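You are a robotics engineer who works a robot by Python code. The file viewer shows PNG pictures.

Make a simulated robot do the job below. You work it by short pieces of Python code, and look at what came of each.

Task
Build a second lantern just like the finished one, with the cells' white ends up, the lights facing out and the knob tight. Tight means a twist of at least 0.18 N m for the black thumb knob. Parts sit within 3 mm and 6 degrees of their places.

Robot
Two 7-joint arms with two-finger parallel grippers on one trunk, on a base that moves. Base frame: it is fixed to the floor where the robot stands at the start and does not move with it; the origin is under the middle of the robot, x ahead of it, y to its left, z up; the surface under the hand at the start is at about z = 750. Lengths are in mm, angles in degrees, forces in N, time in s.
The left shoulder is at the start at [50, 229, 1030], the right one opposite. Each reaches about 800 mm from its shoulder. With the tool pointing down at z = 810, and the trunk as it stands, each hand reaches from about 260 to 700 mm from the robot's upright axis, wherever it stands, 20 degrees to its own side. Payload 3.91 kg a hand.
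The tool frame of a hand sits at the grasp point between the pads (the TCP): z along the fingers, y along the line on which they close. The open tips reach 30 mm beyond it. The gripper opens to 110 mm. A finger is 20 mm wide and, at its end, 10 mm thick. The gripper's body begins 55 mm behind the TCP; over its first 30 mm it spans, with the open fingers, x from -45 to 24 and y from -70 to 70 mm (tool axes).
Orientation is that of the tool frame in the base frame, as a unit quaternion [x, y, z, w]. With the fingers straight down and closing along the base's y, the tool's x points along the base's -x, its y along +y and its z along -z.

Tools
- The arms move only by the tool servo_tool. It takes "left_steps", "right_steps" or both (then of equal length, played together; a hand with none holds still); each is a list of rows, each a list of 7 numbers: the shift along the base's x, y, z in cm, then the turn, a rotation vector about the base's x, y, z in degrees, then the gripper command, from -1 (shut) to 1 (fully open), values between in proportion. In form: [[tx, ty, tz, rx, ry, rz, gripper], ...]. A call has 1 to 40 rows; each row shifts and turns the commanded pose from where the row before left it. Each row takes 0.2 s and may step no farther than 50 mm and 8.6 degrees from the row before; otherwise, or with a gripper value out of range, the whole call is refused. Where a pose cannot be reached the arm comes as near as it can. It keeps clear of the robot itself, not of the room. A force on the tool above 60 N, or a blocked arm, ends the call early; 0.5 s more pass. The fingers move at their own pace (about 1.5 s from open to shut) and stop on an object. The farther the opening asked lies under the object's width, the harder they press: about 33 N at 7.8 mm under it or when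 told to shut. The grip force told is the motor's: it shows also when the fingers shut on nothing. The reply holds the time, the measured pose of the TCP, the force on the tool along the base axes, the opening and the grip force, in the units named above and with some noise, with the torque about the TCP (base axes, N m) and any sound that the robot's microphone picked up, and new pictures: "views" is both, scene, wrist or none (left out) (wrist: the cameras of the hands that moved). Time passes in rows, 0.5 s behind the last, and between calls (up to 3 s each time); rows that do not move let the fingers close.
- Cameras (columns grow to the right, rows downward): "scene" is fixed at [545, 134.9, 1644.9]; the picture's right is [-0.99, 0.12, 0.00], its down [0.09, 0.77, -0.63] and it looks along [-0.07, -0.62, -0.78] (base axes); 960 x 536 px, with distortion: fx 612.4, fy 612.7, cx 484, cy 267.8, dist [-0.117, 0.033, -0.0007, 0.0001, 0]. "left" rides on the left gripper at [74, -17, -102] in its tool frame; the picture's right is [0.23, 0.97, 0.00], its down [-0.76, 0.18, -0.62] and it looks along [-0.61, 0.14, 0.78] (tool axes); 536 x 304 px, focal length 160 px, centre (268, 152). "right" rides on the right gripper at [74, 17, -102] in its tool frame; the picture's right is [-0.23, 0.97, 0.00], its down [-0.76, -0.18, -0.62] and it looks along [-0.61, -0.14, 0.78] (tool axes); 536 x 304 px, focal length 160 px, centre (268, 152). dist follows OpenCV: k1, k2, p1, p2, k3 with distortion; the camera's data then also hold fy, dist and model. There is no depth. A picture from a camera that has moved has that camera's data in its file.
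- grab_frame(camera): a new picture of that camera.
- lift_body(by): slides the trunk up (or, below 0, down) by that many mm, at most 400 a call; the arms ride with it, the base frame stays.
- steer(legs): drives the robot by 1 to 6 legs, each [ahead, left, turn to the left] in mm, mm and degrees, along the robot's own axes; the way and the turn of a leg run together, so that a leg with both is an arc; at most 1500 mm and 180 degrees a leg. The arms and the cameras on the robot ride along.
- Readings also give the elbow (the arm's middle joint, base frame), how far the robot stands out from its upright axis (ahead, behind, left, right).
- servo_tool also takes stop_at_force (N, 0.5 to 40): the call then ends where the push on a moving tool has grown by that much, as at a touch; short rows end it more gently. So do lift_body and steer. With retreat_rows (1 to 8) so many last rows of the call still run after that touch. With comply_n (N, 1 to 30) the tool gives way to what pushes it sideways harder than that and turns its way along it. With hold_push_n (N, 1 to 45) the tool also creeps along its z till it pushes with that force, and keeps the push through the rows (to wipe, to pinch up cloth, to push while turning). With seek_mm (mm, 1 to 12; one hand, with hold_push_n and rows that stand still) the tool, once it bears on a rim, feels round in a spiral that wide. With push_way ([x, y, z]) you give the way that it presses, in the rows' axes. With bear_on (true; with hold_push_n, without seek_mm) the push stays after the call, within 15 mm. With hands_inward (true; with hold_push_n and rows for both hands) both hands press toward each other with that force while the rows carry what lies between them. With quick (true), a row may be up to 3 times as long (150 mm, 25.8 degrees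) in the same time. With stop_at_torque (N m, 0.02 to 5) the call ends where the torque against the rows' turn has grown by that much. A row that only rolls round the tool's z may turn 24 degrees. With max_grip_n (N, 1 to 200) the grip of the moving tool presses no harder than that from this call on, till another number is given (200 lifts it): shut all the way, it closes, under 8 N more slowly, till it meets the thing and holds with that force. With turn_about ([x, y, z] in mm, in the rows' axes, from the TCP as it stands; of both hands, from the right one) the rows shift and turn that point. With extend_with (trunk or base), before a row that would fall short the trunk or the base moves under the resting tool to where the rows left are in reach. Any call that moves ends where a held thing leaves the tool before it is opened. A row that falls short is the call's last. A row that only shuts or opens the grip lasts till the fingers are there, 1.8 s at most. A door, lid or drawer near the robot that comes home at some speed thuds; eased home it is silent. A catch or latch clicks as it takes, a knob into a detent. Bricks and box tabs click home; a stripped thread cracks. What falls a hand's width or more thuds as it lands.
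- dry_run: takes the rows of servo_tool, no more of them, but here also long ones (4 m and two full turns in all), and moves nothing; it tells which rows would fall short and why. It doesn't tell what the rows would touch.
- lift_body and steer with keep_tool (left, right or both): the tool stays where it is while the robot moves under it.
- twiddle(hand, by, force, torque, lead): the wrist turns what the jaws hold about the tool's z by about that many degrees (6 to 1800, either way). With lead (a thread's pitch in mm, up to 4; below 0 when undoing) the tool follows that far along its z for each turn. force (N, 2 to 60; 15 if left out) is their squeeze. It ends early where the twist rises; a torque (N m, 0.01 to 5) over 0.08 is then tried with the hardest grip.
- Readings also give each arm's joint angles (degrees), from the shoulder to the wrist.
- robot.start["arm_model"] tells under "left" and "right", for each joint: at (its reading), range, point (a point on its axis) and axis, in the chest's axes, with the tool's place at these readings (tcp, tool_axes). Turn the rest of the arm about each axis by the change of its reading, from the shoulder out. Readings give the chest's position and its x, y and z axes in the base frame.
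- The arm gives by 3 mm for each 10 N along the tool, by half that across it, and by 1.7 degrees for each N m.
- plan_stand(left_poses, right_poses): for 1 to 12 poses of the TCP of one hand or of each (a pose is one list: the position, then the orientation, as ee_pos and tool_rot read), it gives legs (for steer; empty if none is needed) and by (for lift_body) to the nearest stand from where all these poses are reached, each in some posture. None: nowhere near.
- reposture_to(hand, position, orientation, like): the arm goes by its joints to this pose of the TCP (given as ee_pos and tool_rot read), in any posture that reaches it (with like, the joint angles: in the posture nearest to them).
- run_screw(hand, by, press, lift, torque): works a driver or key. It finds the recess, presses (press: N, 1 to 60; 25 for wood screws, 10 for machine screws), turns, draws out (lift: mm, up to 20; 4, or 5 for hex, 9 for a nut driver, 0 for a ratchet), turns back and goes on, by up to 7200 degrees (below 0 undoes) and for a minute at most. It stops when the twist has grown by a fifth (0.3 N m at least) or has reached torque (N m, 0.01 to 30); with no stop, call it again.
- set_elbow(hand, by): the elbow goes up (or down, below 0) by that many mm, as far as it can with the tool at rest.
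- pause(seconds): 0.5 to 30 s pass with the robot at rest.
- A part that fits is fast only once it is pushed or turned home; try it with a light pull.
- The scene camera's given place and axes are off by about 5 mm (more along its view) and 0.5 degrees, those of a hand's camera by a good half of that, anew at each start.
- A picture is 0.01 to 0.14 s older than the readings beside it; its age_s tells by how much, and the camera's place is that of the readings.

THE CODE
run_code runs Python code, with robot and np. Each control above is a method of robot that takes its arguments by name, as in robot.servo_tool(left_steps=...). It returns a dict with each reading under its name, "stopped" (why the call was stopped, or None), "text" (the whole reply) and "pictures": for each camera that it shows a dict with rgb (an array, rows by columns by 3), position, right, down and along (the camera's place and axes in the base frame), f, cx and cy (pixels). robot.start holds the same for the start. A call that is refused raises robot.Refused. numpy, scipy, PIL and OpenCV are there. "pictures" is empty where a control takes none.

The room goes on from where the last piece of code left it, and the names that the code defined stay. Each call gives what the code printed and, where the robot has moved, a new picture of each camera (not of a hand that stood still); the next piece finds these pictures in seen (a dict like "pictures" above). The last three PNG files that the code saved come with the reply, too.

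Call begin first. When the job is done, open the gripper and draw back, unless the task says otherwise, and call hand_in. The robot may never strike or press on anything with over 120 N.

Request:
begin()

```text
The code runs in /workdir/runs/start0.
time_s: 0.0
left_ee_pos: [459.8, -25.6, 1006.2]
left_tool_rot: [-0.001, 1.0, 0.0, 0.0]
left_ft_force: [0.0, -0.5, 0.3]
left_moment: [-0.02, -0.01, 0.04]
left_grip_width: 109.8
left_grasp_force: 0.1
left_joint angles: [95.9, 3.1, -65.8, 74.4, 89.2, -115.2, 72.5]
left_elbow: [359.9, 227.6, 1068.6]
right_ee_pos: [315.9, -363.1, 1077.6]
right_tool_rot: [0.0, 1.0, 0.0, 0.0]
right_ft_force: [0.1, -0.2, 0.1]
right_moment: [0.02, -0.01, 0.03]
right_grip_width: 110.0
right_grasp_force: 0.1
right_joint angles: [3.5, 118.8, 24.8, 110.6, -52.1, 103.0, -149.3]
right_elbow: [59.0, -493.7, 1187.3]
trunk travel left (down, up): [-250.0, 253.0]
robot x, y, heading: [2.7, -2.6, 0.3]
stands out: [504.0, 295.0, 296.0, 570.0]
chest position: [-0.3, 0.2, 1030.7]
chest axes: [[1.0, 0.0, 0.0], [0.0, 1.0, 0.0], [0.0, 0.0, 1.0]]
at 0 s; pictures: scene, right, left
```

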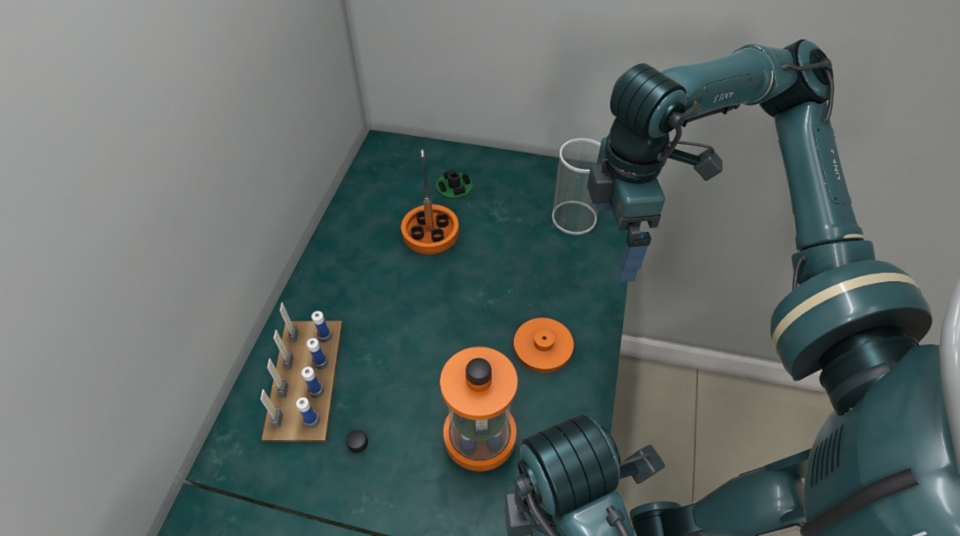

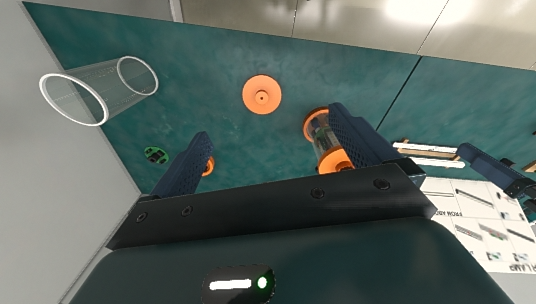

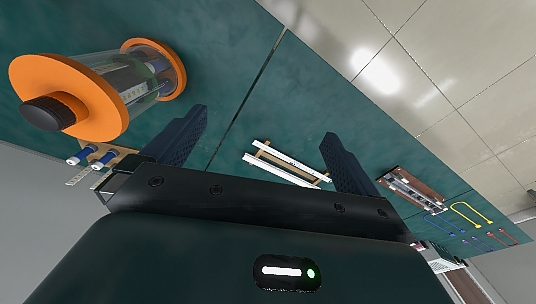

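```python
from PIL import Image
import cv2
print(robot.start.keys())
print({k:v for k,v in robot.start.items() if k not in('pictures','text')})
P=robot.start['pictures']
for k,v in P.items(): print(k,{a:b for a,b in v.items() if a!='rgb'})
def crop(pic,box,s,name):
    im=Image.fromarray(pic['rgb']).crop(box); im=im.resize((int(im.width*s),int(im.height*s)),Image.BICUBIC); im.save(name)
crop(P['scene'],(380,120,620,270),5,'a.png')
crop(P['scene'],(240,290,400,470),6,'b.png')
crop(P['scene'],(420,300,600,490),6,'c.png')
```

```text
dict_keys(['stopped', 'text', 'time_s', 'left_ee_pos', 'left_tool_rot', 'left_ft_force', 'left_moment', 'left_grip_width', 'left_grasp_force', 'left_joint angles', 'left_elbow', 'right_ee_pos', 'right_tool_rot', 'right_ft_force', 'right_moment', 'right_grip_width', 'right_grasp_force', 'right_joint angles', 'right_elbow', 'trunk travel left (down, up)', 'robot x, y, heading', 'stands out', 'chest position', 'chest axes', 'pictures', 'arm_model'])
{'stopped': None, 'time_s': 0.0, 'left_ee_pos': [459.8, -25.6, 1006.2], 'left_tool_rot': [-0.001, 1.0, 0.0, 0.0], 'left_ft_force': [0.0, -0.5, 0.3], 'left_moment': [-0.02, -0.01, 0.04], 'left_grip_width': 109.8, 'left_grasp_force': 0.1, 'left_joint angles': [95.9, 3.1, -65.8, 74.4, 89.2, -115.2, 72.5], 'left_elbow': [359.9, 227.6, 1068.6], 'right_ee_pos': [315.9, -363.1, 1077.6], 'right_tool_rot': [0.0, 1.0, 0.0, 0.0], 'right_ft_force': [0.1, -0.2, 0.1], 'right_moment': [0.02, -0.01, 0.03], 'right_grip_width': 110.0, 'right_grasp_force': 0.1, 'right_joint angles': [3.5, 118.8, 24.8, 110.6, -52.1, 103.0, -149.3], 'right_elbow': [59.0, -493.7, 1187.3], 'trunk travel left (down, up)': [-250.0, 253.0], 'robot x, y, heading': [2.7, -2.6, 0.3], 'stands out': [504.0, 295.0, 296.0, 570.0], 'chest position': [-0.3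, 0.2, 1030.7], 'chest axes': [[1.0, 0.0, 0.0], [0.0, 1.0, 0.0], [0.0, 0.0, 1.0]], 'arm_model': {'left': {'at': [95.85, 3.08, -65.8, 74.39, 89.21, -115.17, 72.49], 'range': [[-66.0, 170.0], [-23.0, 147.0], [-147.0, 147.0], [2.0, 144.0], [-164.0, 164.0], [-115.0, 115.0], [-172.0, 172.0]], 'point': [[50.0, 164.6, 0.0], [50.0, 229.0, 0.0], [142.4, 234.0, 9.5], [358.1, 227.5, 39.8], [403.5, 150.6, 80.4], [459.4, -25.4, 167.1], [459.3, -25.4, 112.1]], 'axis': [[0.0, -1.0, 0.0], [-0.102, 0.0, 0.9948], [-0.9933, -0.0538, -0.1018], [0.115, -0.4093, -0.9051], [-0.274, 0.8628, -0.425], [-0.9532, -0.3025, 0.0004], [0.0005, -0.0002, 1.0]], 'slides': [False, False, False, False, False, False, False], 'tcp': [459.3, -25.4, -22.9], 'tool_axes': [[-1.0, -0.0016, 0.0005], [-0.0016, 1.0, 0.0002], [-0.0005, 0.0002, -1.0]]}, 'right': {'at': [3.46, 118.85, 24.76, 110.6, -52.08, 102.97, -149.32], 'range': [[-66.0, 170.0], [-23.0, 147.0], [-147.0, 147.0], [2.0, 144.0], [-164.0, 164.0], [-115.0, 115.0], [-172.0, 172.0]], 'point': [[50.0, -164.6, 0.0], [50.0, -229.0, 0.0], [47.3, -310.5, 44.8], [58.7, -496.5, 157.7], [144.8, -463.7, 191.2], [315.8, -362.3, 237.0], [315.8, -362.3, 182.0]], 'axis': [[0.0, -1.0, 0.0], [-0.9982, 0.0, -0.0603], [-0.0291, -0.8759, 0.4816], [-0.4659, 0.4381, 0.7687], [0.838, 0.4973, 0.2245], [-0.5103, 0.86, 0.0], [0.0, 0.0, -1.0]], 'slides': [False, False, False, False, False, False, False], 'tcp': [315.8, -362.3, 47.0], 'tool_axes': [[-1.0, 0.0, 0.0], [0.0, 1.0, 0.0], [0.0, 0.0, -1.0]]}}}
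scene {'position': array([ 545. ,  134.9, 1644.9]), 'right': array([-0.9933,  0.1151,  0.    ]), 'down': array([ 0.0896,  0.7729, -0.6281]), 'along': array([-0.0723, -0.624 , -0.7781]), 'f': 612.4, 'cx': 484.0, 'cy': 267.8, 'fy': 612.7, 'dist': array([-1.17e-01,  3.30e-02, -7.00e-04,  1.00e-04,  0.00e+00]), 'model': 'radial', 'age_s': 0.053}
right {'position': array([ 242.9, -344.9, 1179.7]), 'right': array([2.263e-01, 9.741e-01, 7.000e-04]), 'down': array([ 0.7621, -0.1774,  0.6227]), 'along': array([ 0.6067, -0.1404, -0.7824]), 'f': 159.5, 'cx': 268.0, 'cy': 152.0, 'age_s': 0.035}
left {'position': array([ 384.8,  -42.2, 1109. ]), 'right': array([-2.279e-01,  9.737e-01, -1.000e-04]), 'down': array([0.7612, 0.1782, 0.6235]), 'along': array([ 0.6072,  0.142 , -0.7817]), 'f': 159.5, 'cx': 268.0, 'cy': 152.0, 'age_s': 0.049}
at 0 s; pictures: a.png, b.png, c.png
```

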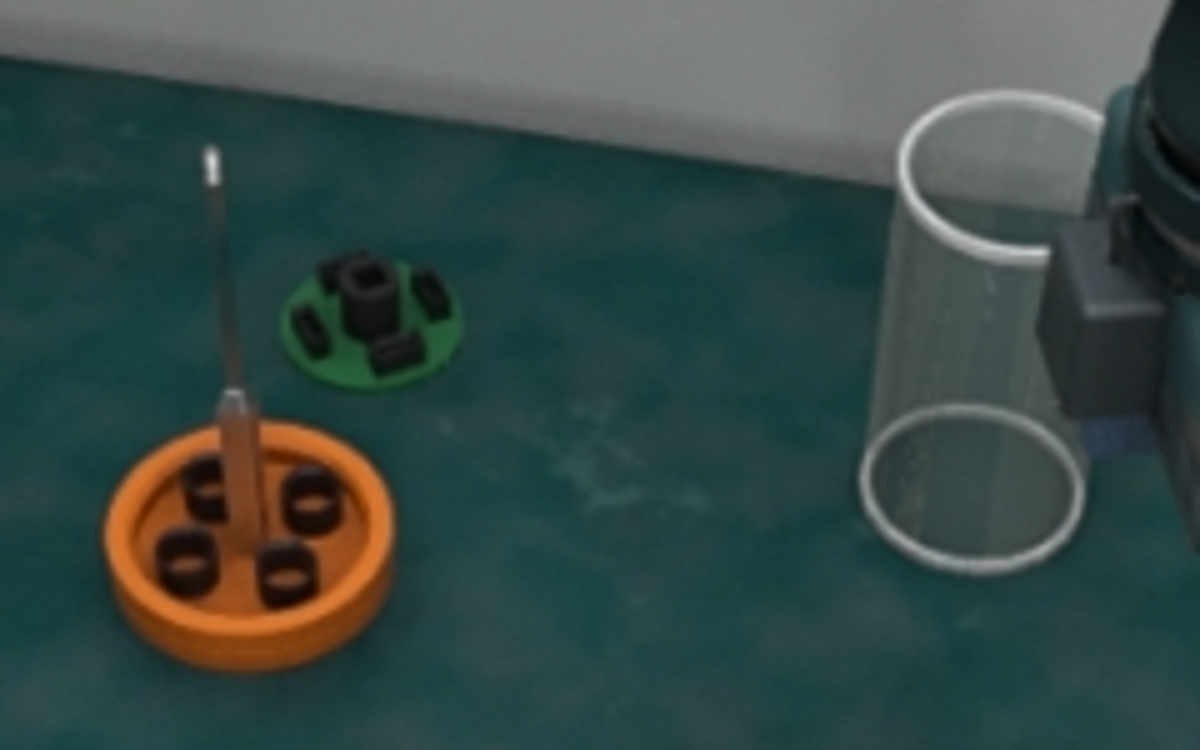

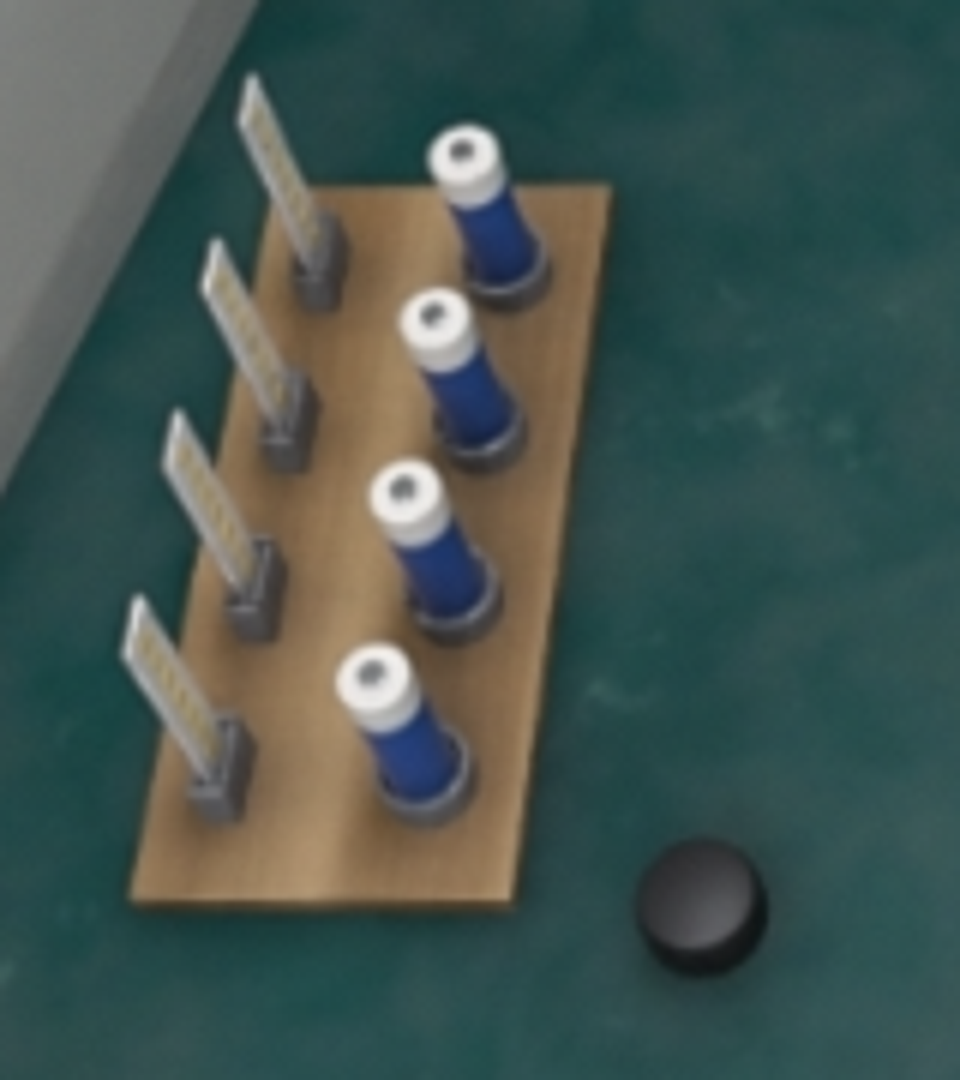

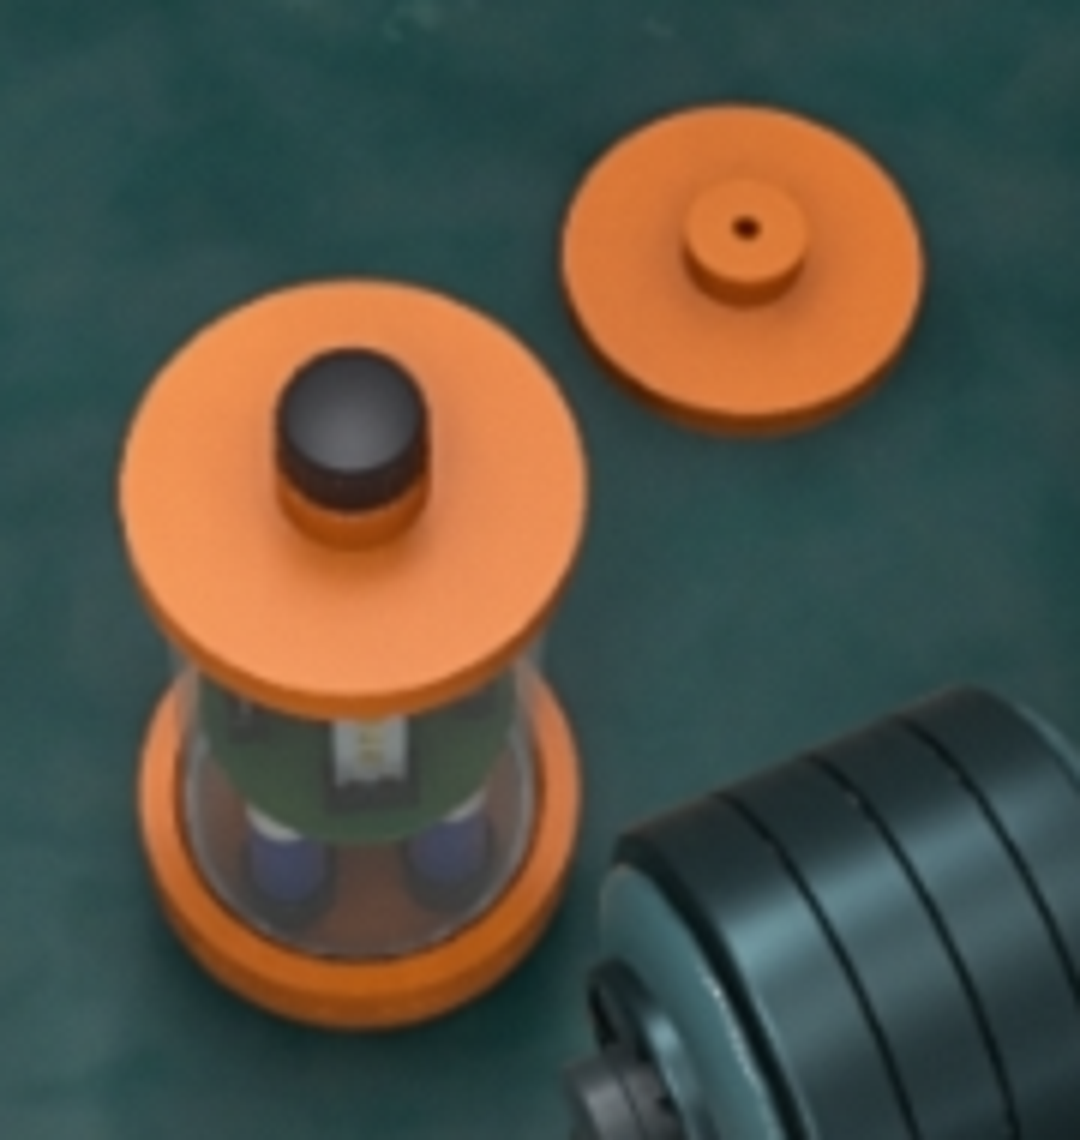

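```python
from scipy.spatial.transform import Rotation as R
from PIL import ImageDraw
np.set_printoptions(precision=2,suppress=True)
def ray(pic,u,v):
    if 'dist' in pic:
        K=np.array([[pic['f'],0,pic['cx']],[0,pic['fy'],pic['cy']],[0,0,1]])
        x,y=cv2.undistortPoints(np.array([[[u,v]]],float),K,np.array(pic['dist']))[0,0]
    else:
        x,y=(u-pic['cx'])/pic['f'],(v-pic['cy'])/pic['f']
    d=np.array(pic['along'])+x*np.array(pic['right'])+y*np.array(pic['down'])
    return np.array(pic['position'],float),d/np.linalg.norm(d)
def hit(pic,u,v,z):
    o,d=ray(pic,u,v); return o+d*(z-o[2])/d[2]
def proj(pic,p):
    p=np.atleast_2d(np.array(p,float))-np.array(pic['position'])
    c=np.stack([p@pic['right'],p@pic['down'],p@pic['along']],1)
    x=c[:,0]/c[:,2]; y=c[:,1]/c[:,2]
    if 'dist' in pic:
        k1,k2,p1,p2,k3=pic['dist']; r2=x*x+y*y; f=1+k1*r2+k2*r2*r2+k3*r2**3
        x,y=x*f+2*p1*x*y+p2*(r2+2*x*x), y*f+p1*(r2+2*y*y)+2*p2*x*y
    o=np.stack([pic['cx']+pic['f']*x,pic['cy']+pic.get('fy',pic['f'])*y],1)
    return o[0] if len(o)==1 else o
def tri(obs):
    A=np.zeros((3,3));b=np.zeros(3)
    for pic,u,v in obs:
        o,d=ray(pic,u,v);M=np.eye(3)-np.outer(d,d);A+=M;b+=M@o
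    p=np.linalg.solve(A,b)
    return p,[np.round(proj(pic,p)-[u,v],1) for pic,u,v in obs]
S=P['scene']
for n,(u,v,z) in dict(base=(430,229,765),board=(454.5,184.5,753),tube=(574.6,217.6,752),lid=(543.7,343,760),knob=(357,439,765),fin=(480,440,765),c1=(324,334,762),c4=(310.5,419,762),s1=(293,334,765),s4=(277,418,765),corner=(369,129,750),edge=(628,285,750),edge2=(612,430,750),wall=(187,481,750)).items():
    print(n,hit(S,u,v,z))
print(tri([(S,544.3,338),(P['right'],262,98)]))
print(tri([(S,478.7,369),(P['left'],42,115)]))
crop(P['left'],(0,20,220,200),5,'a.png')
crop(P['right'],(20,40,400,200),4,'b.png')
```

```text
base [ 556.59 -679.32  765.  ]
board [ 497.93 -811.53  753.  ]
tube [ 265.9 -689.1  752. ]
lid [ 381.15 -400.51  760.  ]
knob [ 694.21 -259.86  765.  ]
fin [ 507.91 -238.07  765.  ]
c1 [ 753.04 -459.51  762.  ]
c4 [ 768.07 -302.01  762.  ]
s1 [ 806.16 -463.24  765.  ]
s4 [ 820.59 -307.37  765.  ]
corner [  679.83 -1025.4    750.  ]
edge [ 202.21 -511.52  750.  ]
edge2 [ 300.46 -235.76  750.  ]
wall [ 956.44 -222.24  750.  ]
(array([ 381.  , -393.73,  782.75]), [array([1.2, 1.1]), array([-0.6,  1. ])])
(array([ 507.4 , -251.37,  958.08]), [array([-0.3,  0.4]), array([-1. , -0.3])])
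at 0 s; pictures: a.png, b.png
```

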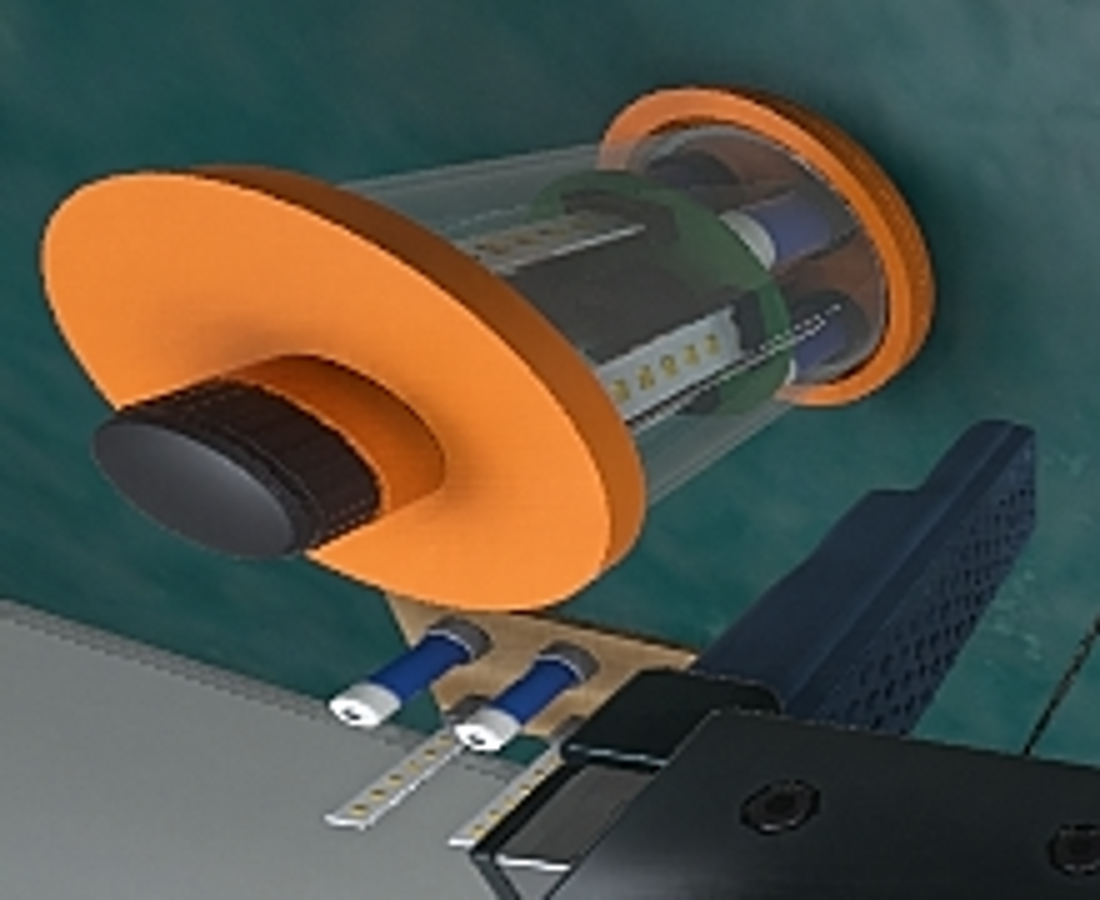

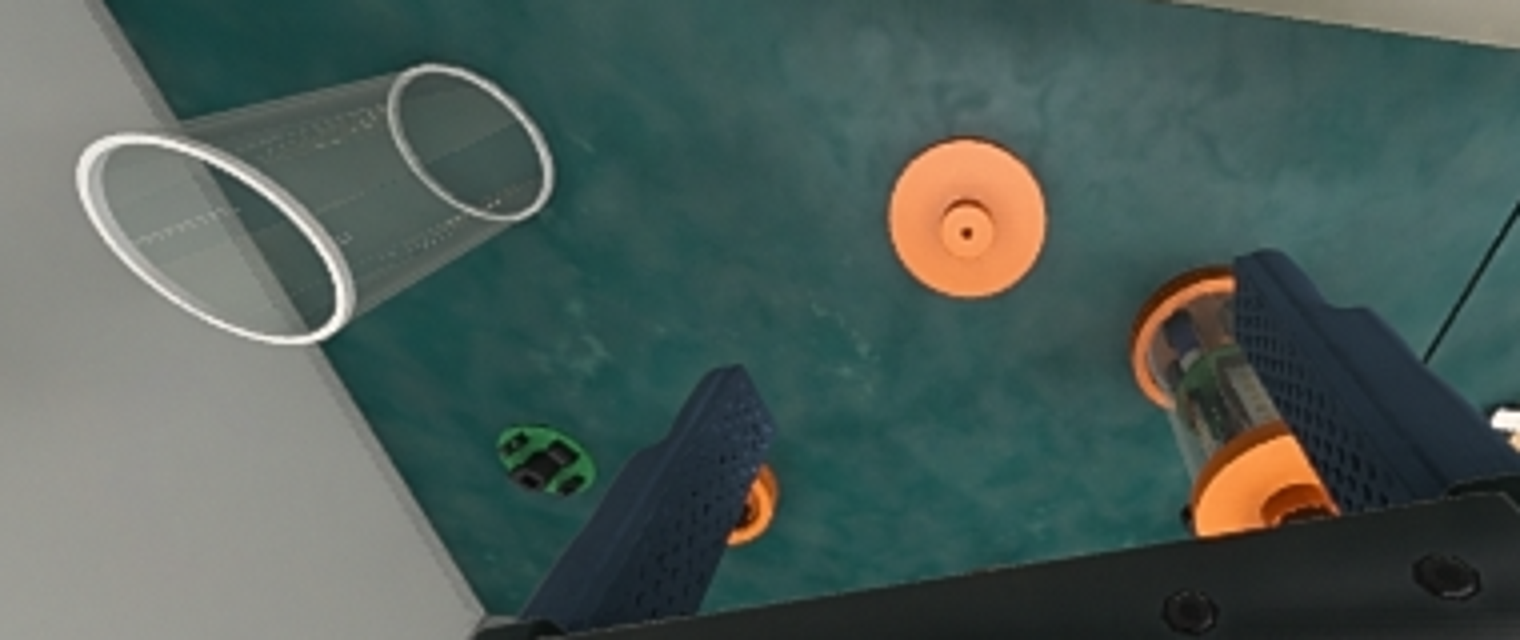

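```python
import time
ST=dict(robot.start); GR={'left':1.0,'right':1.0}
def upd(r):
    for k,v in r.items():
        if k!='pictures': ST[k]=v
    return r
def pos(h): return np.array(ST[h+'_ee_pos'],float)
def rot(h): return R.from_quat(ST[h+'_tool_rot'])
def gw(w): return float(np.clip(w/55.0-1,-1,1))
def rows_to(p0,r0,p1,r1,g,step=30,astep=7):
    d=np.array(p1,float)-p0; rv=(r1*r0.inv()).as_rotvec(degrees=True)
    n=int(max(1,np.ceil(np.linalg.norm(d)/step),np.ceil(np.linalg.norm(rv)/astep)))
    return [[*(d/n/10).tolist(),*(rv/n).tolist(),g] for i in range(n)]
def show(h):
    print(h,'pos',pos(h),'z',rot(h).apply([0,0,1]),'y',rot(h).apply([0,1,0]),'F',ST[h+'_ft_force'],'M',ST[h+'_moment'],'w',ST[h+'_grip_width'],'gf',ST[h+'_grasp_force'],'stop',ST['stopped'])
def servo(h,rows,**kw):
    kw.setdefault('views','none')
    return upd(robot.servo_tool(**{h+'_steps':rows},**kw))
def go(h,p=None,r=None,g=None,step=30,astep=7,quiet=False,**kw):
    if g is not None: GR[h]=g
    p=pos(h) if p is None else np.array(p,float); r=rot(h) if r is None else r
    rows=rows_to(pos(h),rot(h),p,r,GR[h],step,astep)
    while rows:
        o=servo(h,rows[:40],**kw); rows=rows[40:]
        if o['stopped']: break
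    e=np.linalg.norm(pos(h)-p); a=np.degrees((r*rot(h).inv()).magnitude())
    if not quiet or o['stopped'] or e>3: show(h); print('   err %.1f mm %.1f deg'%(e,a))
    return o
def dry(h,p,r=None):
    r=rot(h) if r is None else r
    rows=rows_to(pos(h),rot(h),p,r,GR[h],50,8.5)
    o=robot.dry_run(**{h+'_steps':rows[:40]}); return o['text']
DOWN=R.from_quat([0,1,0,0])
def ori(yaw,tilt=0):
    # tool z leans by tilt from straight down toward heading yaw
    return R.from_euler('z',yaw,degrees=True)*R.from_euler('y',-tilt,degrees=True)*DOWN
print(ori(0,45).apply([0,0,1]),ori(0,45).apply([1,0,0]))
def pose(p,r): return [*map(float,p),*map(float,r.as_quat())]
for tl in (0,30,60):
    o=robot.plan_stand(left_poses=[pose([806,-463,850],ori(-5,tl)),pose([820,-307,850],ori(-5,tl))]); print(tl,o['text'])
    o=robot.plan_stand(right_poses=[pose([806,-463,850],ori(-5,tl)),pose([820,-307,850],ori(-5,tl))]); print(tl,o['text'])
print(dry('left',[300,380,900],ori(-90,20)))
```

```text
[ 0.71  0.   -0.71] [-0.71  0.   -0.71]
0 legs: [[75.0, -225.0, 0.0], [0.0, 0.0, -90.0]]
by: 0.0
0 legs: [[75.0, -225.0, 0.0], [0.0, 0.0, 60.0]]
by: 0.0
30 legs: [[75.0, -150.0, 0.0], [0.0, 0.0, -90.0]]
by: 0.0
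30 legs: [[75.0, -150.0, 0.0], [0.0, 0.0, 30.0]]
by: 0.0
60 legs: [[75.0, -375.0, 0.0], [0.0, 0.0, -30.0]]
by: 0.0
60 legs: [[75.0, -75.0, 0.0], [0.0, 0.0, 15.0]]
by: 0.0
every row is in reach
at 0 s; pictures: scene
```

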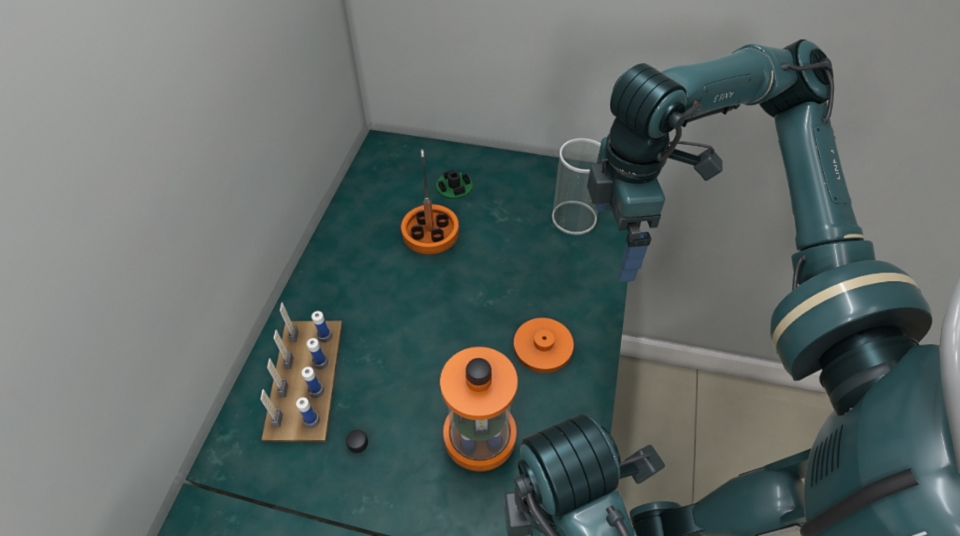

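```python
go('left',[330,330,1006],ori(-30,0))
print(dry('left',[230,480,900],ori(-75,10)))
go('left',[230,480,900],ori(-75,10))
def grab(c): return robot.grab_frame(camera=c)['pictures'][c]
L=grab('left'); crop(L,(0,0,536,304),2.5,'a.png')
print(ST['left_joint angles'])
```

```text
left pos [ 331.4  331.4 1009. ] z [-0. -0. -1.] y [ 0.51  0.86 -0.  ] F [0.2, -0.2, -0.6] M [-0.01, -0.03, 0.01] w 109.8 gf 0.0 stop None
   err 3.6 mm 0.5 deg
every row is in reach
left pos [227.2 478.4 896.9] z [ 0.05 -0.17 -0.98] y [0.96 0.26 0.01] F [0.0, -0.8, 0.3] M [0.02, 0.0, 0.01] w 109.8 gf 0.2 stop None
   err 4.5 mm 0.4 deg
[105.2, 117.4, -88.7, 121.6, 101.5, -102.5, -67.9]
at 5 s; pictures: scene, left, a.png
```

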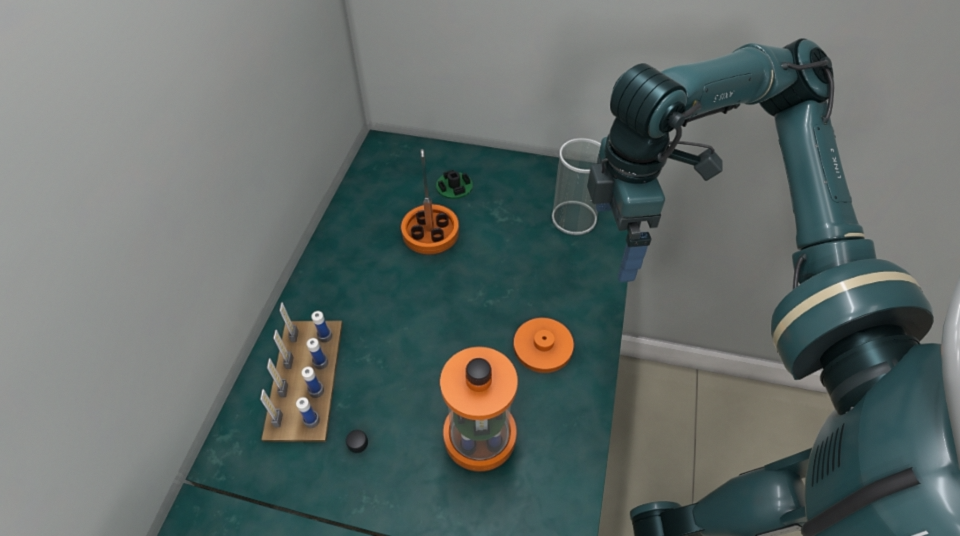

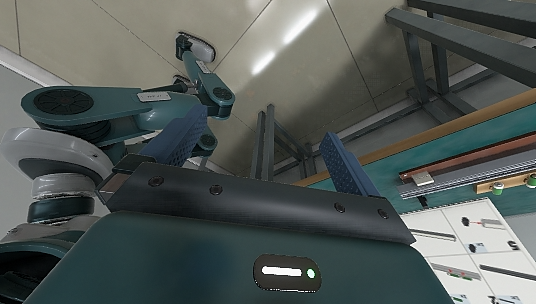

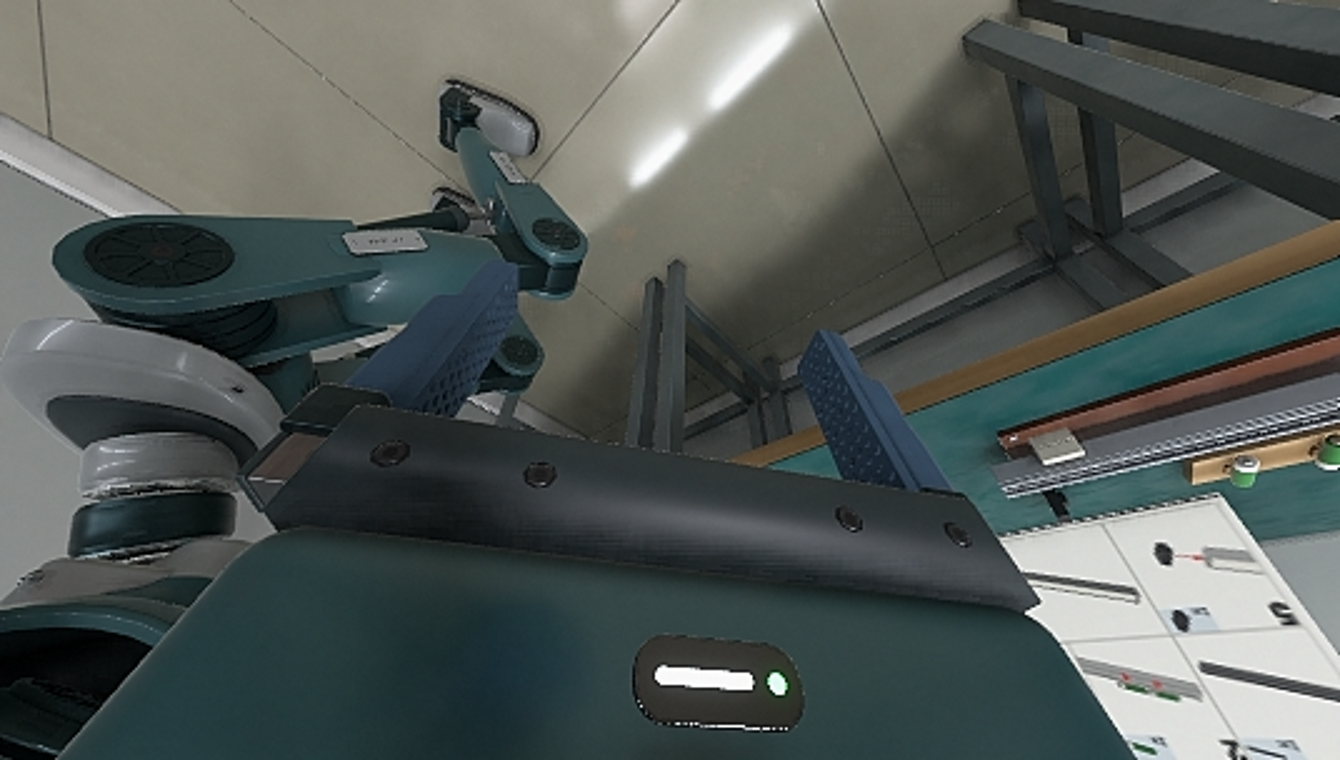

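```python
L1=L
print(dry('left',[200,620,950],ori(-110,30)))
go('left',[200,620,950],ori(-110,30),g=-1)
upd(robot.pause(seconds=1)); show('left')
L2=grab('left'); 
def overlay(pic,pts,s=2.5,name='a.png',box=None,lines=()):
    h,w=pic['rgb'].shape[:2]; box=box or (0,0,w,h)
    im=Image.fromarray(pic['rgb']).crop(box); im=im.resize((int(im.width*s),int(im.height*s)),Image.BICUBIC)
    d=ImageDraw.Draw(im)
    f=lambda uv:((uv[0]+0.5-box[0])*s,(uv[1]+0.5-box[1])*s)
    for p in pts:
        lab=None
        if isinstance(p,tuple) and isinstance(p[0],str): lab,p=p
        x,y=f(proj(pic,p)); d.ellipse((x-2,y-2,x+2,y+2),fill='red')
        if lab: d.text((x+4,y),lab,fill='yellow')
    for l in lines:
        d.line([f(q) for q in proj(pic,l)],fill='red',width=1)
    if name: im.save(name)
    return im
overlay(L2,[('%d,%d'%(x,z),[x,0,z]) for x in (-100,0,100,200,300) for z in (300,500,600,700,800,900)])
print(ST['stands out'],ST['left_elbow'])
```

```text
every row is in reach
left pos [202.4 619.3 950.6] z [-0.17 -0.47 -0.86] y [ 0.94 -0.34 -0.  ] F [-0.1, -0.5, 0.2] M [0.0, -0.03, 0.02] w 0.1 gf 25.7 stop None
   err 2.6 mm 0.2 deg
left pos [202.2 619.4 950.6] z [-0.17 -0.47 -0.86] y [ 0.94 -0.34 -0.  ] F [-0.3, -0.3, 0.8] M [0.01, 0.01, 0.01] w 0.1 gf 25.5 stop None
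[362.0, 295.0, 765.0, 570.0] [-3.7, 528.0, 1102.9]
at 8 s; pictures: scene, left, a.png
```

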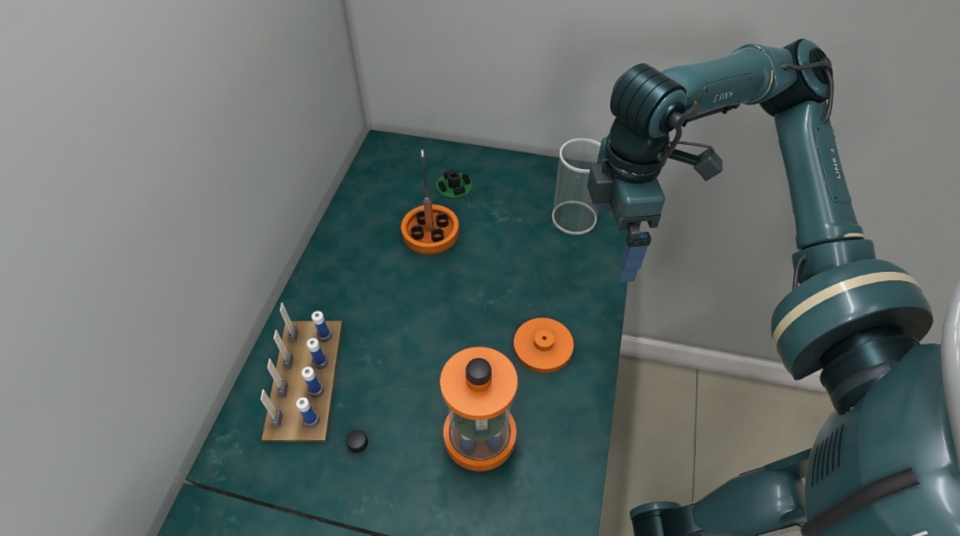

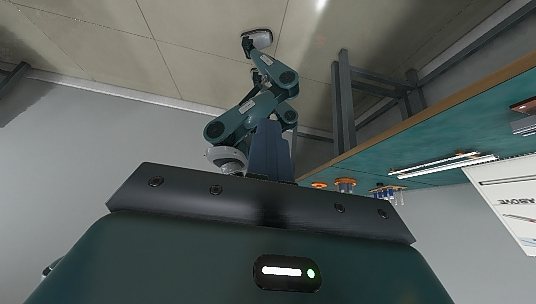

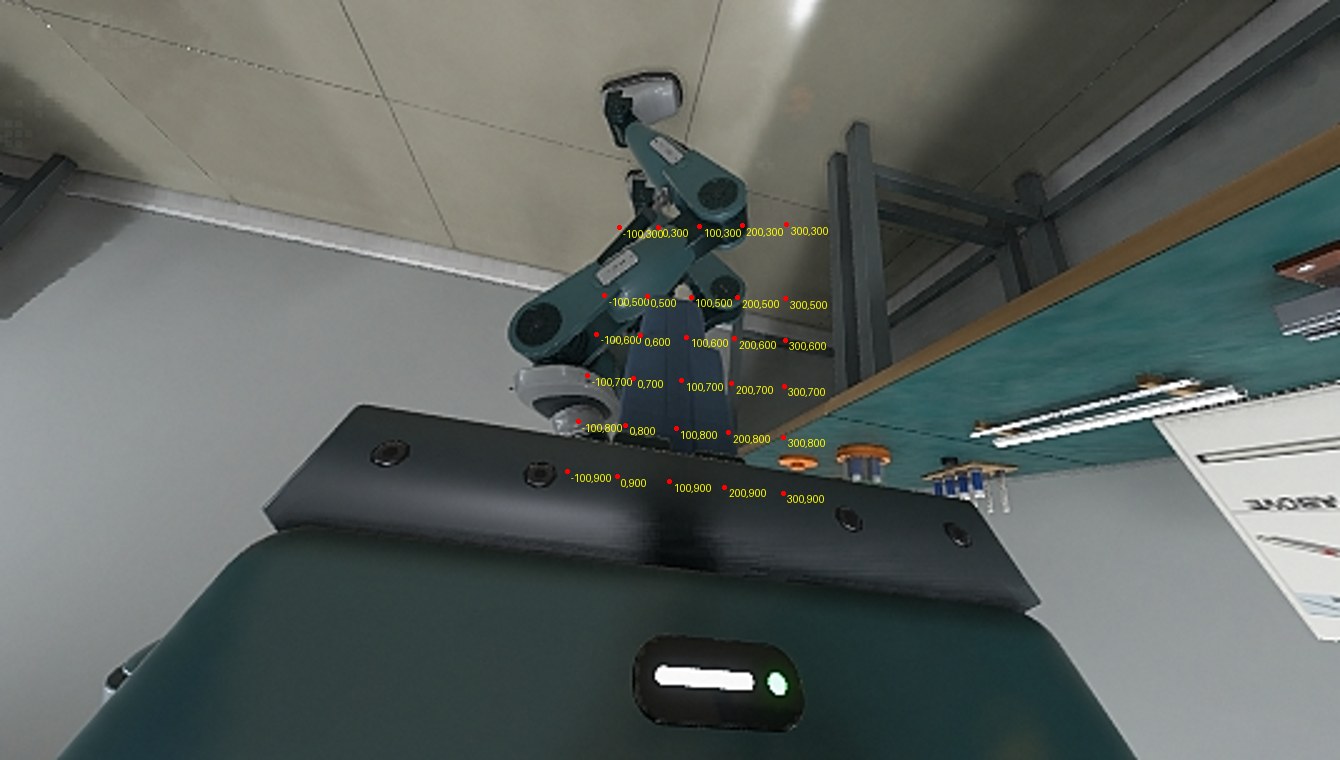

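```python
e1=hit(S,628,285,750); e2=hit(S,600,530,750); w1=hit(S,369,129,750); w2=hit(S,187,481,750); w3=hit(S,557,157,750)
print(e1,e2,w1,w2,w3)
for a,b in ((e1,e2),(w1,w2),(w3,w1)): print(np.degrees(np.arctan2(*(b-a)[[1,0]])))
TH=-19.3
RT=R.from_euler('z',TH,degrees=True)
def T(p): return RT.inv().apply(p)      # base -> table axes
def B(p): return RT.apply(p)
for n,p in dict(e1=e1,e2=e2,w1=w1,w2=w2,w3=w3,post1=hit(L2,858/2.5,125/2.5,0),post2=hit(L2,836/2.5,155/2.5,0),post1b=hit(L1,676/2.5,262/2.5,0),post2b=hit(L1,653/2.5,280/2.5,0),wallfloor=hit(S,760,372,0),backpost=hit(L2,1028/2.5,178/2.5,0)).items(): print(n,T(p))
print('knee',tri([(L1,558/2.5,235/2.5),(L2,718/2.5,193/2.5)]))
print('hip',tri([(L1,160/2.5,255/2.5),(L2,538/2.5,322/2.5)]))
print('rknee',tri([(L1,518/2.5,350/2.5),(L2,724/2.5,288/2.5)]))
AM=robot.start['arm_model']
def fk(h,q):
    m=AM[h]; pts=np.array(m['point'],float); ax=np.array(m['axis'],float); tcp=np.array(m['tcp'],float); Rt=np.array(m['tool_axes'],float).T
    Rc=np.eye(3); tc=np.zeros(3); out=[]
    for i in range(7):
        p=Rc@pts[i]+tc; a=Rc@ax[i]; out.append(p)
        Ri=R.from_rotvec(a/np.linalg.norm(a)*np.radians(q[i]-m['at'][i])).as_matrix()
        Rc=Ri@Rc; tc=Ri@(tc-p)+p
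    return np.array(out),Rc@tcp+tc,Rc@Rt
j,t,Rr=fk('left',ST['left_joint angles']); print(j+ST['chest position'],t+ST['chest position'],Rr, ST['chest position'])
```

```text
[ 202.21 -511.52  750.  ] [353.1 -87.5 750. ] [  679.83 -1025.4    750.  ] [ 956.44 -222.24  750.  ] [ 265.18 -876.91  750.  ]
70.41106446232632
70.99623485667757
-19.703167071304875
e1 [ 359.91 -415.94  750.  ]
e2 [362.18  34.13 750.  ]
w1 [ 980.53 -743.08  750.  ]
w2 [976.14 106.37 750.  ]
w3 [ 540.11 -739.98  750.  ]
post1 [439.44 165.67   0.  ]
post2 [434.2   78.55   0.  ]
post1b [432.   160.22   0.  ]
post2b [432.11  70.19   0.  ]
wallfloor [-166.79 -770.22    0.  ]
backpost [941.54 154.79  -0.  ]
knee (array([161.29, 180.81, 396.99]), [array([-0.2, -0.2]), array([0.3, 0.1])])
hip (array([-153.49,  143.35,  661.12]), [array([1.8, 0. ]), array([-0.5,  0.3])])
rknee (array([ 162.96, -124.38,  389.26]), [array([0.1, 0.1]), array([-0.1, -0. ])])
[[  48.7   165.3  1030.9 ]
 [  48.7   229.7  1030.9 ]
 [  26.75  317.55 1052.21]
 [  -5.27  527.55 1100.77]
 [  63.8   596.84 1107.94]
 [ 233.59  709.81 1113.13]
 [ 224.1   683.8  1065.61]] [200.68 620.05 948.93] [[ 0.29  0.94 -0.17]
 [ 0.81 -0.34 -0.47]
 [-0.5  -0.   -0.86]] [-1.3, 0.7, 1030.9]
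at 8 s; pictures: none, as the robot has not moved
```

```python
from scipy.optimize import least_squares
def chest(): return np.array(ST['chest position'],float), np.array(ST['chest axes'],float).T
def ik(h,p,r,elbow=None,q0=None,ch=None,w=0.02):
    c,A=ch or chest(); lo,hi=np.array(AM[h]['range']).T
    q0=np.clip(np.array(ST[h+'_joint angles'] if q0 is None else q0,float),lo+1.1,hi-1.1)
    def f(q):
        j,t,Rr=fk(h,q)
        e=[A@t+c-p,5*(R.from_matrix(A@Rr)*r.inv()).as_rotvec(degrees=True)]
        e.append(w*(A@j[3]+c-elbow) if elbow is not None else 0.005*(q-q0))
        return np.concatenate(e)
    s=least_squares(f,q0,bounds=(lo+1,hi-1)); j,t,Rr=fk(h,s.x)
    return s.x,np.linalg.norm(s.fun[:6]),A@j[3]+c
upd(robot.lift_body(by=110)); print(ST['text'])
go('left',[330,420,1130],ori(-40,0),g=1)
go('left',[400,200,1160],ori(0,0))
print(ST['left_joint angles'],ST['left_elbow'])
for p in ([400,-130,1150],[380,-200,1150],[450,-150,1100]):
    print(ik('right',np.array(p),ori(0,0),elbow=np.array([200,-250,1500])))
```

```text
time_s: 10.0
left_ee_pos: [202.3, 619.8, 1059.2]
left_tool_rot: [0.791, 0.554, -0.215, 0.147]
left_ft_force: [0.6, -0.4, -0.1]
left_moment: [-0.02, 0.0, 0.0]
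left_grip_width: 0.1
left_grasp_force: 25.4
left_joint angles: [45.0, 109.5, -50.0, 70.5, 123.0, -115.5, -139.1]
left_elbow: [-1.7, 523.7, 1210.9]
right_ee_pos: [315.3, -362.3, 1186.7]
right_tool_rot: [0.0, 1.0, 0.0, 0.0]
right_ft_force: [0.5, 0.1, 0.3]
right_moment: [0.01, 0.03, -0.03]
right_grip_width: 110.0
right_grasp_force: 0.0
right_joint angles: [3.4, 118.9, 24.8, 110.6, -52.1, 103.0, -149.3]
right_elbow: [60.5, -493.4, 1295.8]
trunk travel left (down, up): [-360.0, 143.0]
robot x, y, heading: [2.7, -2.6, 0.3]
stands out: [362.0, 295.0, 765.0, 570.0]
chest position: [0.3, 1.0, 1138.6]
chest axes: [[1.0, 0.0, -0.0001], [0.0, 1.0, 0.0], [0.0001, 0.0, 1.0]]
left pos [ 328.6  418.3 1129.4] z [-0.    0.01 -1.  ] y [0.64 0.77 0.01] F [-0.4, 0.1, -0.7] M [-0.02, -0.01, -0.01] w 109.8 gf 0.0 stop None
   err 2.3 mm 0.7 deg
left pos [ 400.7  201.4 1161.1] z [ 0.01  0.   -1.  ] y [-0.  1. -0.] F [0.1, 0.0, 0.1] M [-0.03, -0.01, -0.01] w 109.8 gf 0.0 stop None
   err 1.9 mm 0.7 deg
[-27.8, 141.9, 48.7, 103.6, 134.1, -85.8, 46.2] [179.5, 409.3, 1356.8]
(array([ -45.44,  146.  ,   71.27,  102.03,  -53.21,   91.03, -117.81]), np.float64(0.22149541669153286), array([ 245.85, -387.86, 1322.51]))
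(array([ -19.53,  146.  ,   38.35,  109.01,  -39.25,   78.86, -137.06]), np.float64(0.006423755902818002), array([ 153.72, -393.28, 1382.81]))
(array([ -52.08,  146.  ,   66.76,   97.04,  -59.53,   86.64, -124.32]), np.float64(0.22674344997266482), array([ 266.4 , -388.33, 1297.33]))
at 15 s; pictures: scene, right, left
```

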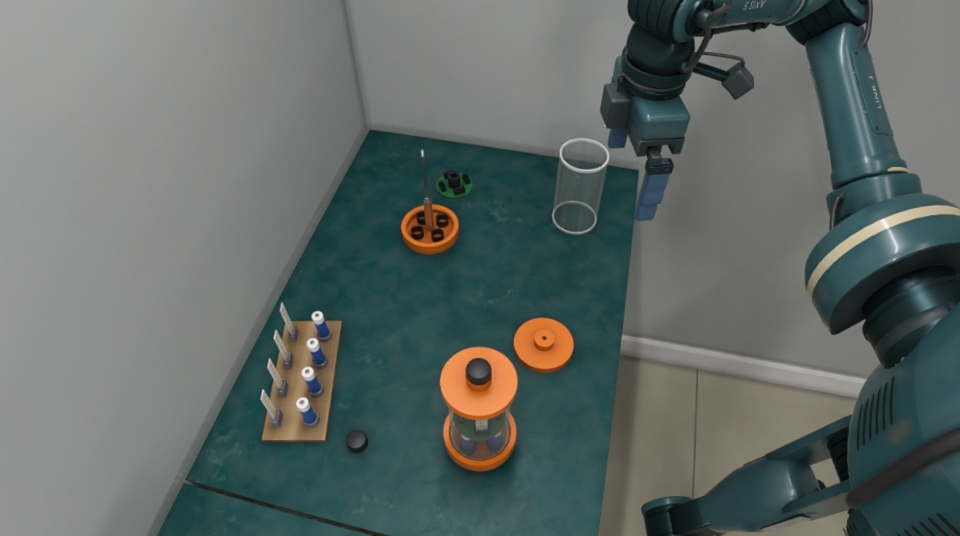

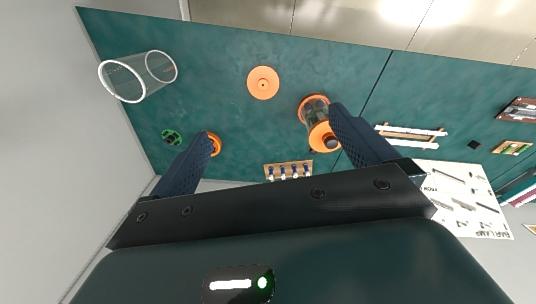

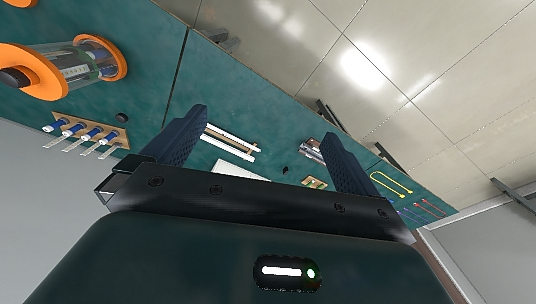

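```python
rng=np.random.default_rng(0)
def iks(h,p,r,elbow,n=25,ch=None):
    lo,hi=np.array(AM[h]['range']).T; res=[]
    for i in range(n):
        q,e,el=ik(h,np.array(p,float),r,np.array(elbow,float),q0=rng.uniform(lo,hi),ch=ch)
        if e<2 and not any(np.abs(q-x[0]).max()<8 for x in res): res.append((q,e,el))
    res.sort(key=lambda x:np.linalg.norm(x[2]-elbow)); return res
for p,r in (([430,-130,1130],ori(0,0)),([520,-150,1130],ori(10,30)),([580,-150,1200],ori(10,70))):
    print(p)
    for el in ([250,-200,1350],[250,-200,950]):
        for x in iks('right',p,r,el,12)[:3]: print('  ',x)
print('left')
for x in iks('left',[400,200,1160],ori(0,0),[250,400,1300],20): print('  ',x)
```

```text
[430, -130, 1130]
   (array([ 154.62,   14.55, -146.  ,   97.6 ,  -27.08,   70.01, -142.69]), np.float64(0.058366129899554434), array([ 195.46, -297.25, 1405.86]))
   (array([ -57.75,  146.  ,   81.09,   97.66,  -62.43,   95.91, -117.01]), np.float64(0.21027294580720413), array([ 279.03, -387.18, 1279.75]))
   (array([-57.76, 146.  ,  81.09,  97.63, 117.56, -95.93,  62.98]), np.float64(0.21073946093127358), array([ 279.06, -387.18, 1279.71]))
   (array([ 100.04,   32.07,  -69.57,   97.63,  -77.12,  114.  , -110.14]), np.float64(0.11747308176043186), array([ 317.98, -378.86, 1193.75]))
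   (array([ 100.05,   32.07,  -69.59,   97.6 ,  102.88, -114.  ,   69.84]), np.float64(0.1174805809089384), array([ 317.97, -378.86, 1193.78]))
   (array([ -65.  ,  145.62,   90.61,   97.58,  112.73, -101.55,   65.64]), np.float64(0.0378167812018509), array([ 292.71, -388.75, 1252.41]))
[520, -150, 1130]
   (array([ 152.69,   22.4 , -146.  ,  102.87,  123.87,  -43.56,   41.34]), np.float64(0.07422620837888173), array([ 198.86, -338.  , 1390.16]))
   (array([-39.77, 146.  ,  53.27, 102.88, 105.56, -58.52,  50.15]), np.float64(0.011489974536238129), array([ 230.02, -390.28, 1336.08]))
   (array([  76.55,   27.59,  -41.26,  102.91, -122.  ,  114.  , -137.55]), np.float64(0.1174318380043047), array([ 327.39, -362.04, 1088.66]))
   (array([  76.56,   27.59,  -41.26,  102.89,   58.01, -114.  ,   42.43]), np.float64(0.11743657494895944), array([ 327.38, -362.06, 1088.7 ]))
   (array([-65.  , 138.61,  86.72, 102.87,  87.58, -80.23,  52.81]), np.float64(0.04151884213878121), array([ 273.93, -420.19, 1242.15]))
[580, -150, 1200]
   (array([ 152.32,   27.71, -146.  ,  111.02,   45.97,  -31.77,  105.83]), np.float64(0.08919004537046485), array([ 195.28, -364.43, 1379.27]))
   (array([ 152.31,   27.72, -146.  ,  111.04, -134.06,   31.77,  -74.16]), np.float64(0.08922338547357694), array([ 195.3 , -364.5 , 1379.21]))
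   (array([-33.46, 146.  ,  42.74, 111.03,  48.62, -37.84,  96.02]), np.float64(0.026284006113854876), array([ 208.82, -392.32, 1351.95]))
   (array([ 54.81,  -6.95,  -4.21, 111.05,   1.61, -96.19,  -0.99]), np.float64(0.02841573778677417), array([ 313.57, -191.21,  978.44]))
   (array([ -65.  ,  133.42,   83.35,  111.04, -133.03,   58.78, -108.86]), np.float64(0.043206543188949585), array([ 257.87, -441.71, 1233.37]))
   (array([-65.  , 133.42,  83.37, 111.02,  46.98, -58.78,  71.12]), np.float64(0.043205695984067274), array([ 257.87, -441.7 , 1233.38]))
left
   (array([ 132.61,   45.73, -104.95,  103.56,  122.13,  -99.22,   56.54]), np.float64(0.02181185729104408), array([ 223.55,  436.37, 1291.41]))
   (array([-47.38, 134.26,  75.05, 103.56, 122.14, -99.22,  56.54]), np.float64(0.021811866363431624), array([ 223.55,  436.37, 1291.41]))
   (array([ 132.62,   45.74, -104.93,  103.58,  -57.86,   99.22, -123.43]), np.float64(0.021826151499398212), array([ 223.53,  436.39, 1291.41]))
   (array([ -47.38,  134.26,   75.06,  103.58,  -57.85,   99.22, -123.43]), np.float64(0.02182613661409791), array([ 223.53,  436.39, 1291.41]))
at 15 s; pictures: none, as the robot has not moved
```

```python
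def repo(h,p,r,like=None):
    kw=dict(hand=h,position=[float(x) for x in p],orientation=[float(x) for x in r.as_quat()])
    if like is not None: kw['like']=[float(x) for x in like]
    o=upd(robot.reposture_to(**kw)); show(h); print('   q',ST[h+'_joint angles'],'elbow(T)',T(ST[h+'_elbow'])); return o
repo('left',[400,220,1160],ori(0,0),[132.6,45.7,-105,103.6,122,-99,56.5])
repo('right',[430,-130,1130],ori(0,0),[153,16,-143,97.6,-27,70,-142.7])
print(ST['stands out'],ST['chest position'])
```

```text
left pos [ 400.2  221.3 1160.3] z [-0.  0. -1.] y [0. 1. 0.] F [-0.3, -0.7, 0.5] M [-0.01, -0.01, 0.02] w 109.8 gf 0.0 stop None
   q [128.9, 48.9, -100.4, 103.5, 119.4, -102.9, 55.5] elbow(T) [  61.9   496.14 1275.6 ]
right pos [ 429.2 -130.3 1128.9] z [-0.  0. -1.] y [ 0.  1. -0.] F [-0.1, -0.6, -0.8] M [-0.03, 0.0, -0.01] w 110.0 gf 0.1 stop None
   q [143.5, 25.8, -128.5, 97.6, -44.0, 79.0, -129.6] elbow(T) [ 329.9  -254.04 1363.7 ]
[478.0, 295.0, 516.0, 421.0] [-0.0, 0.0, 1140.6]
at 26 s; pictures: scene, right, left
```

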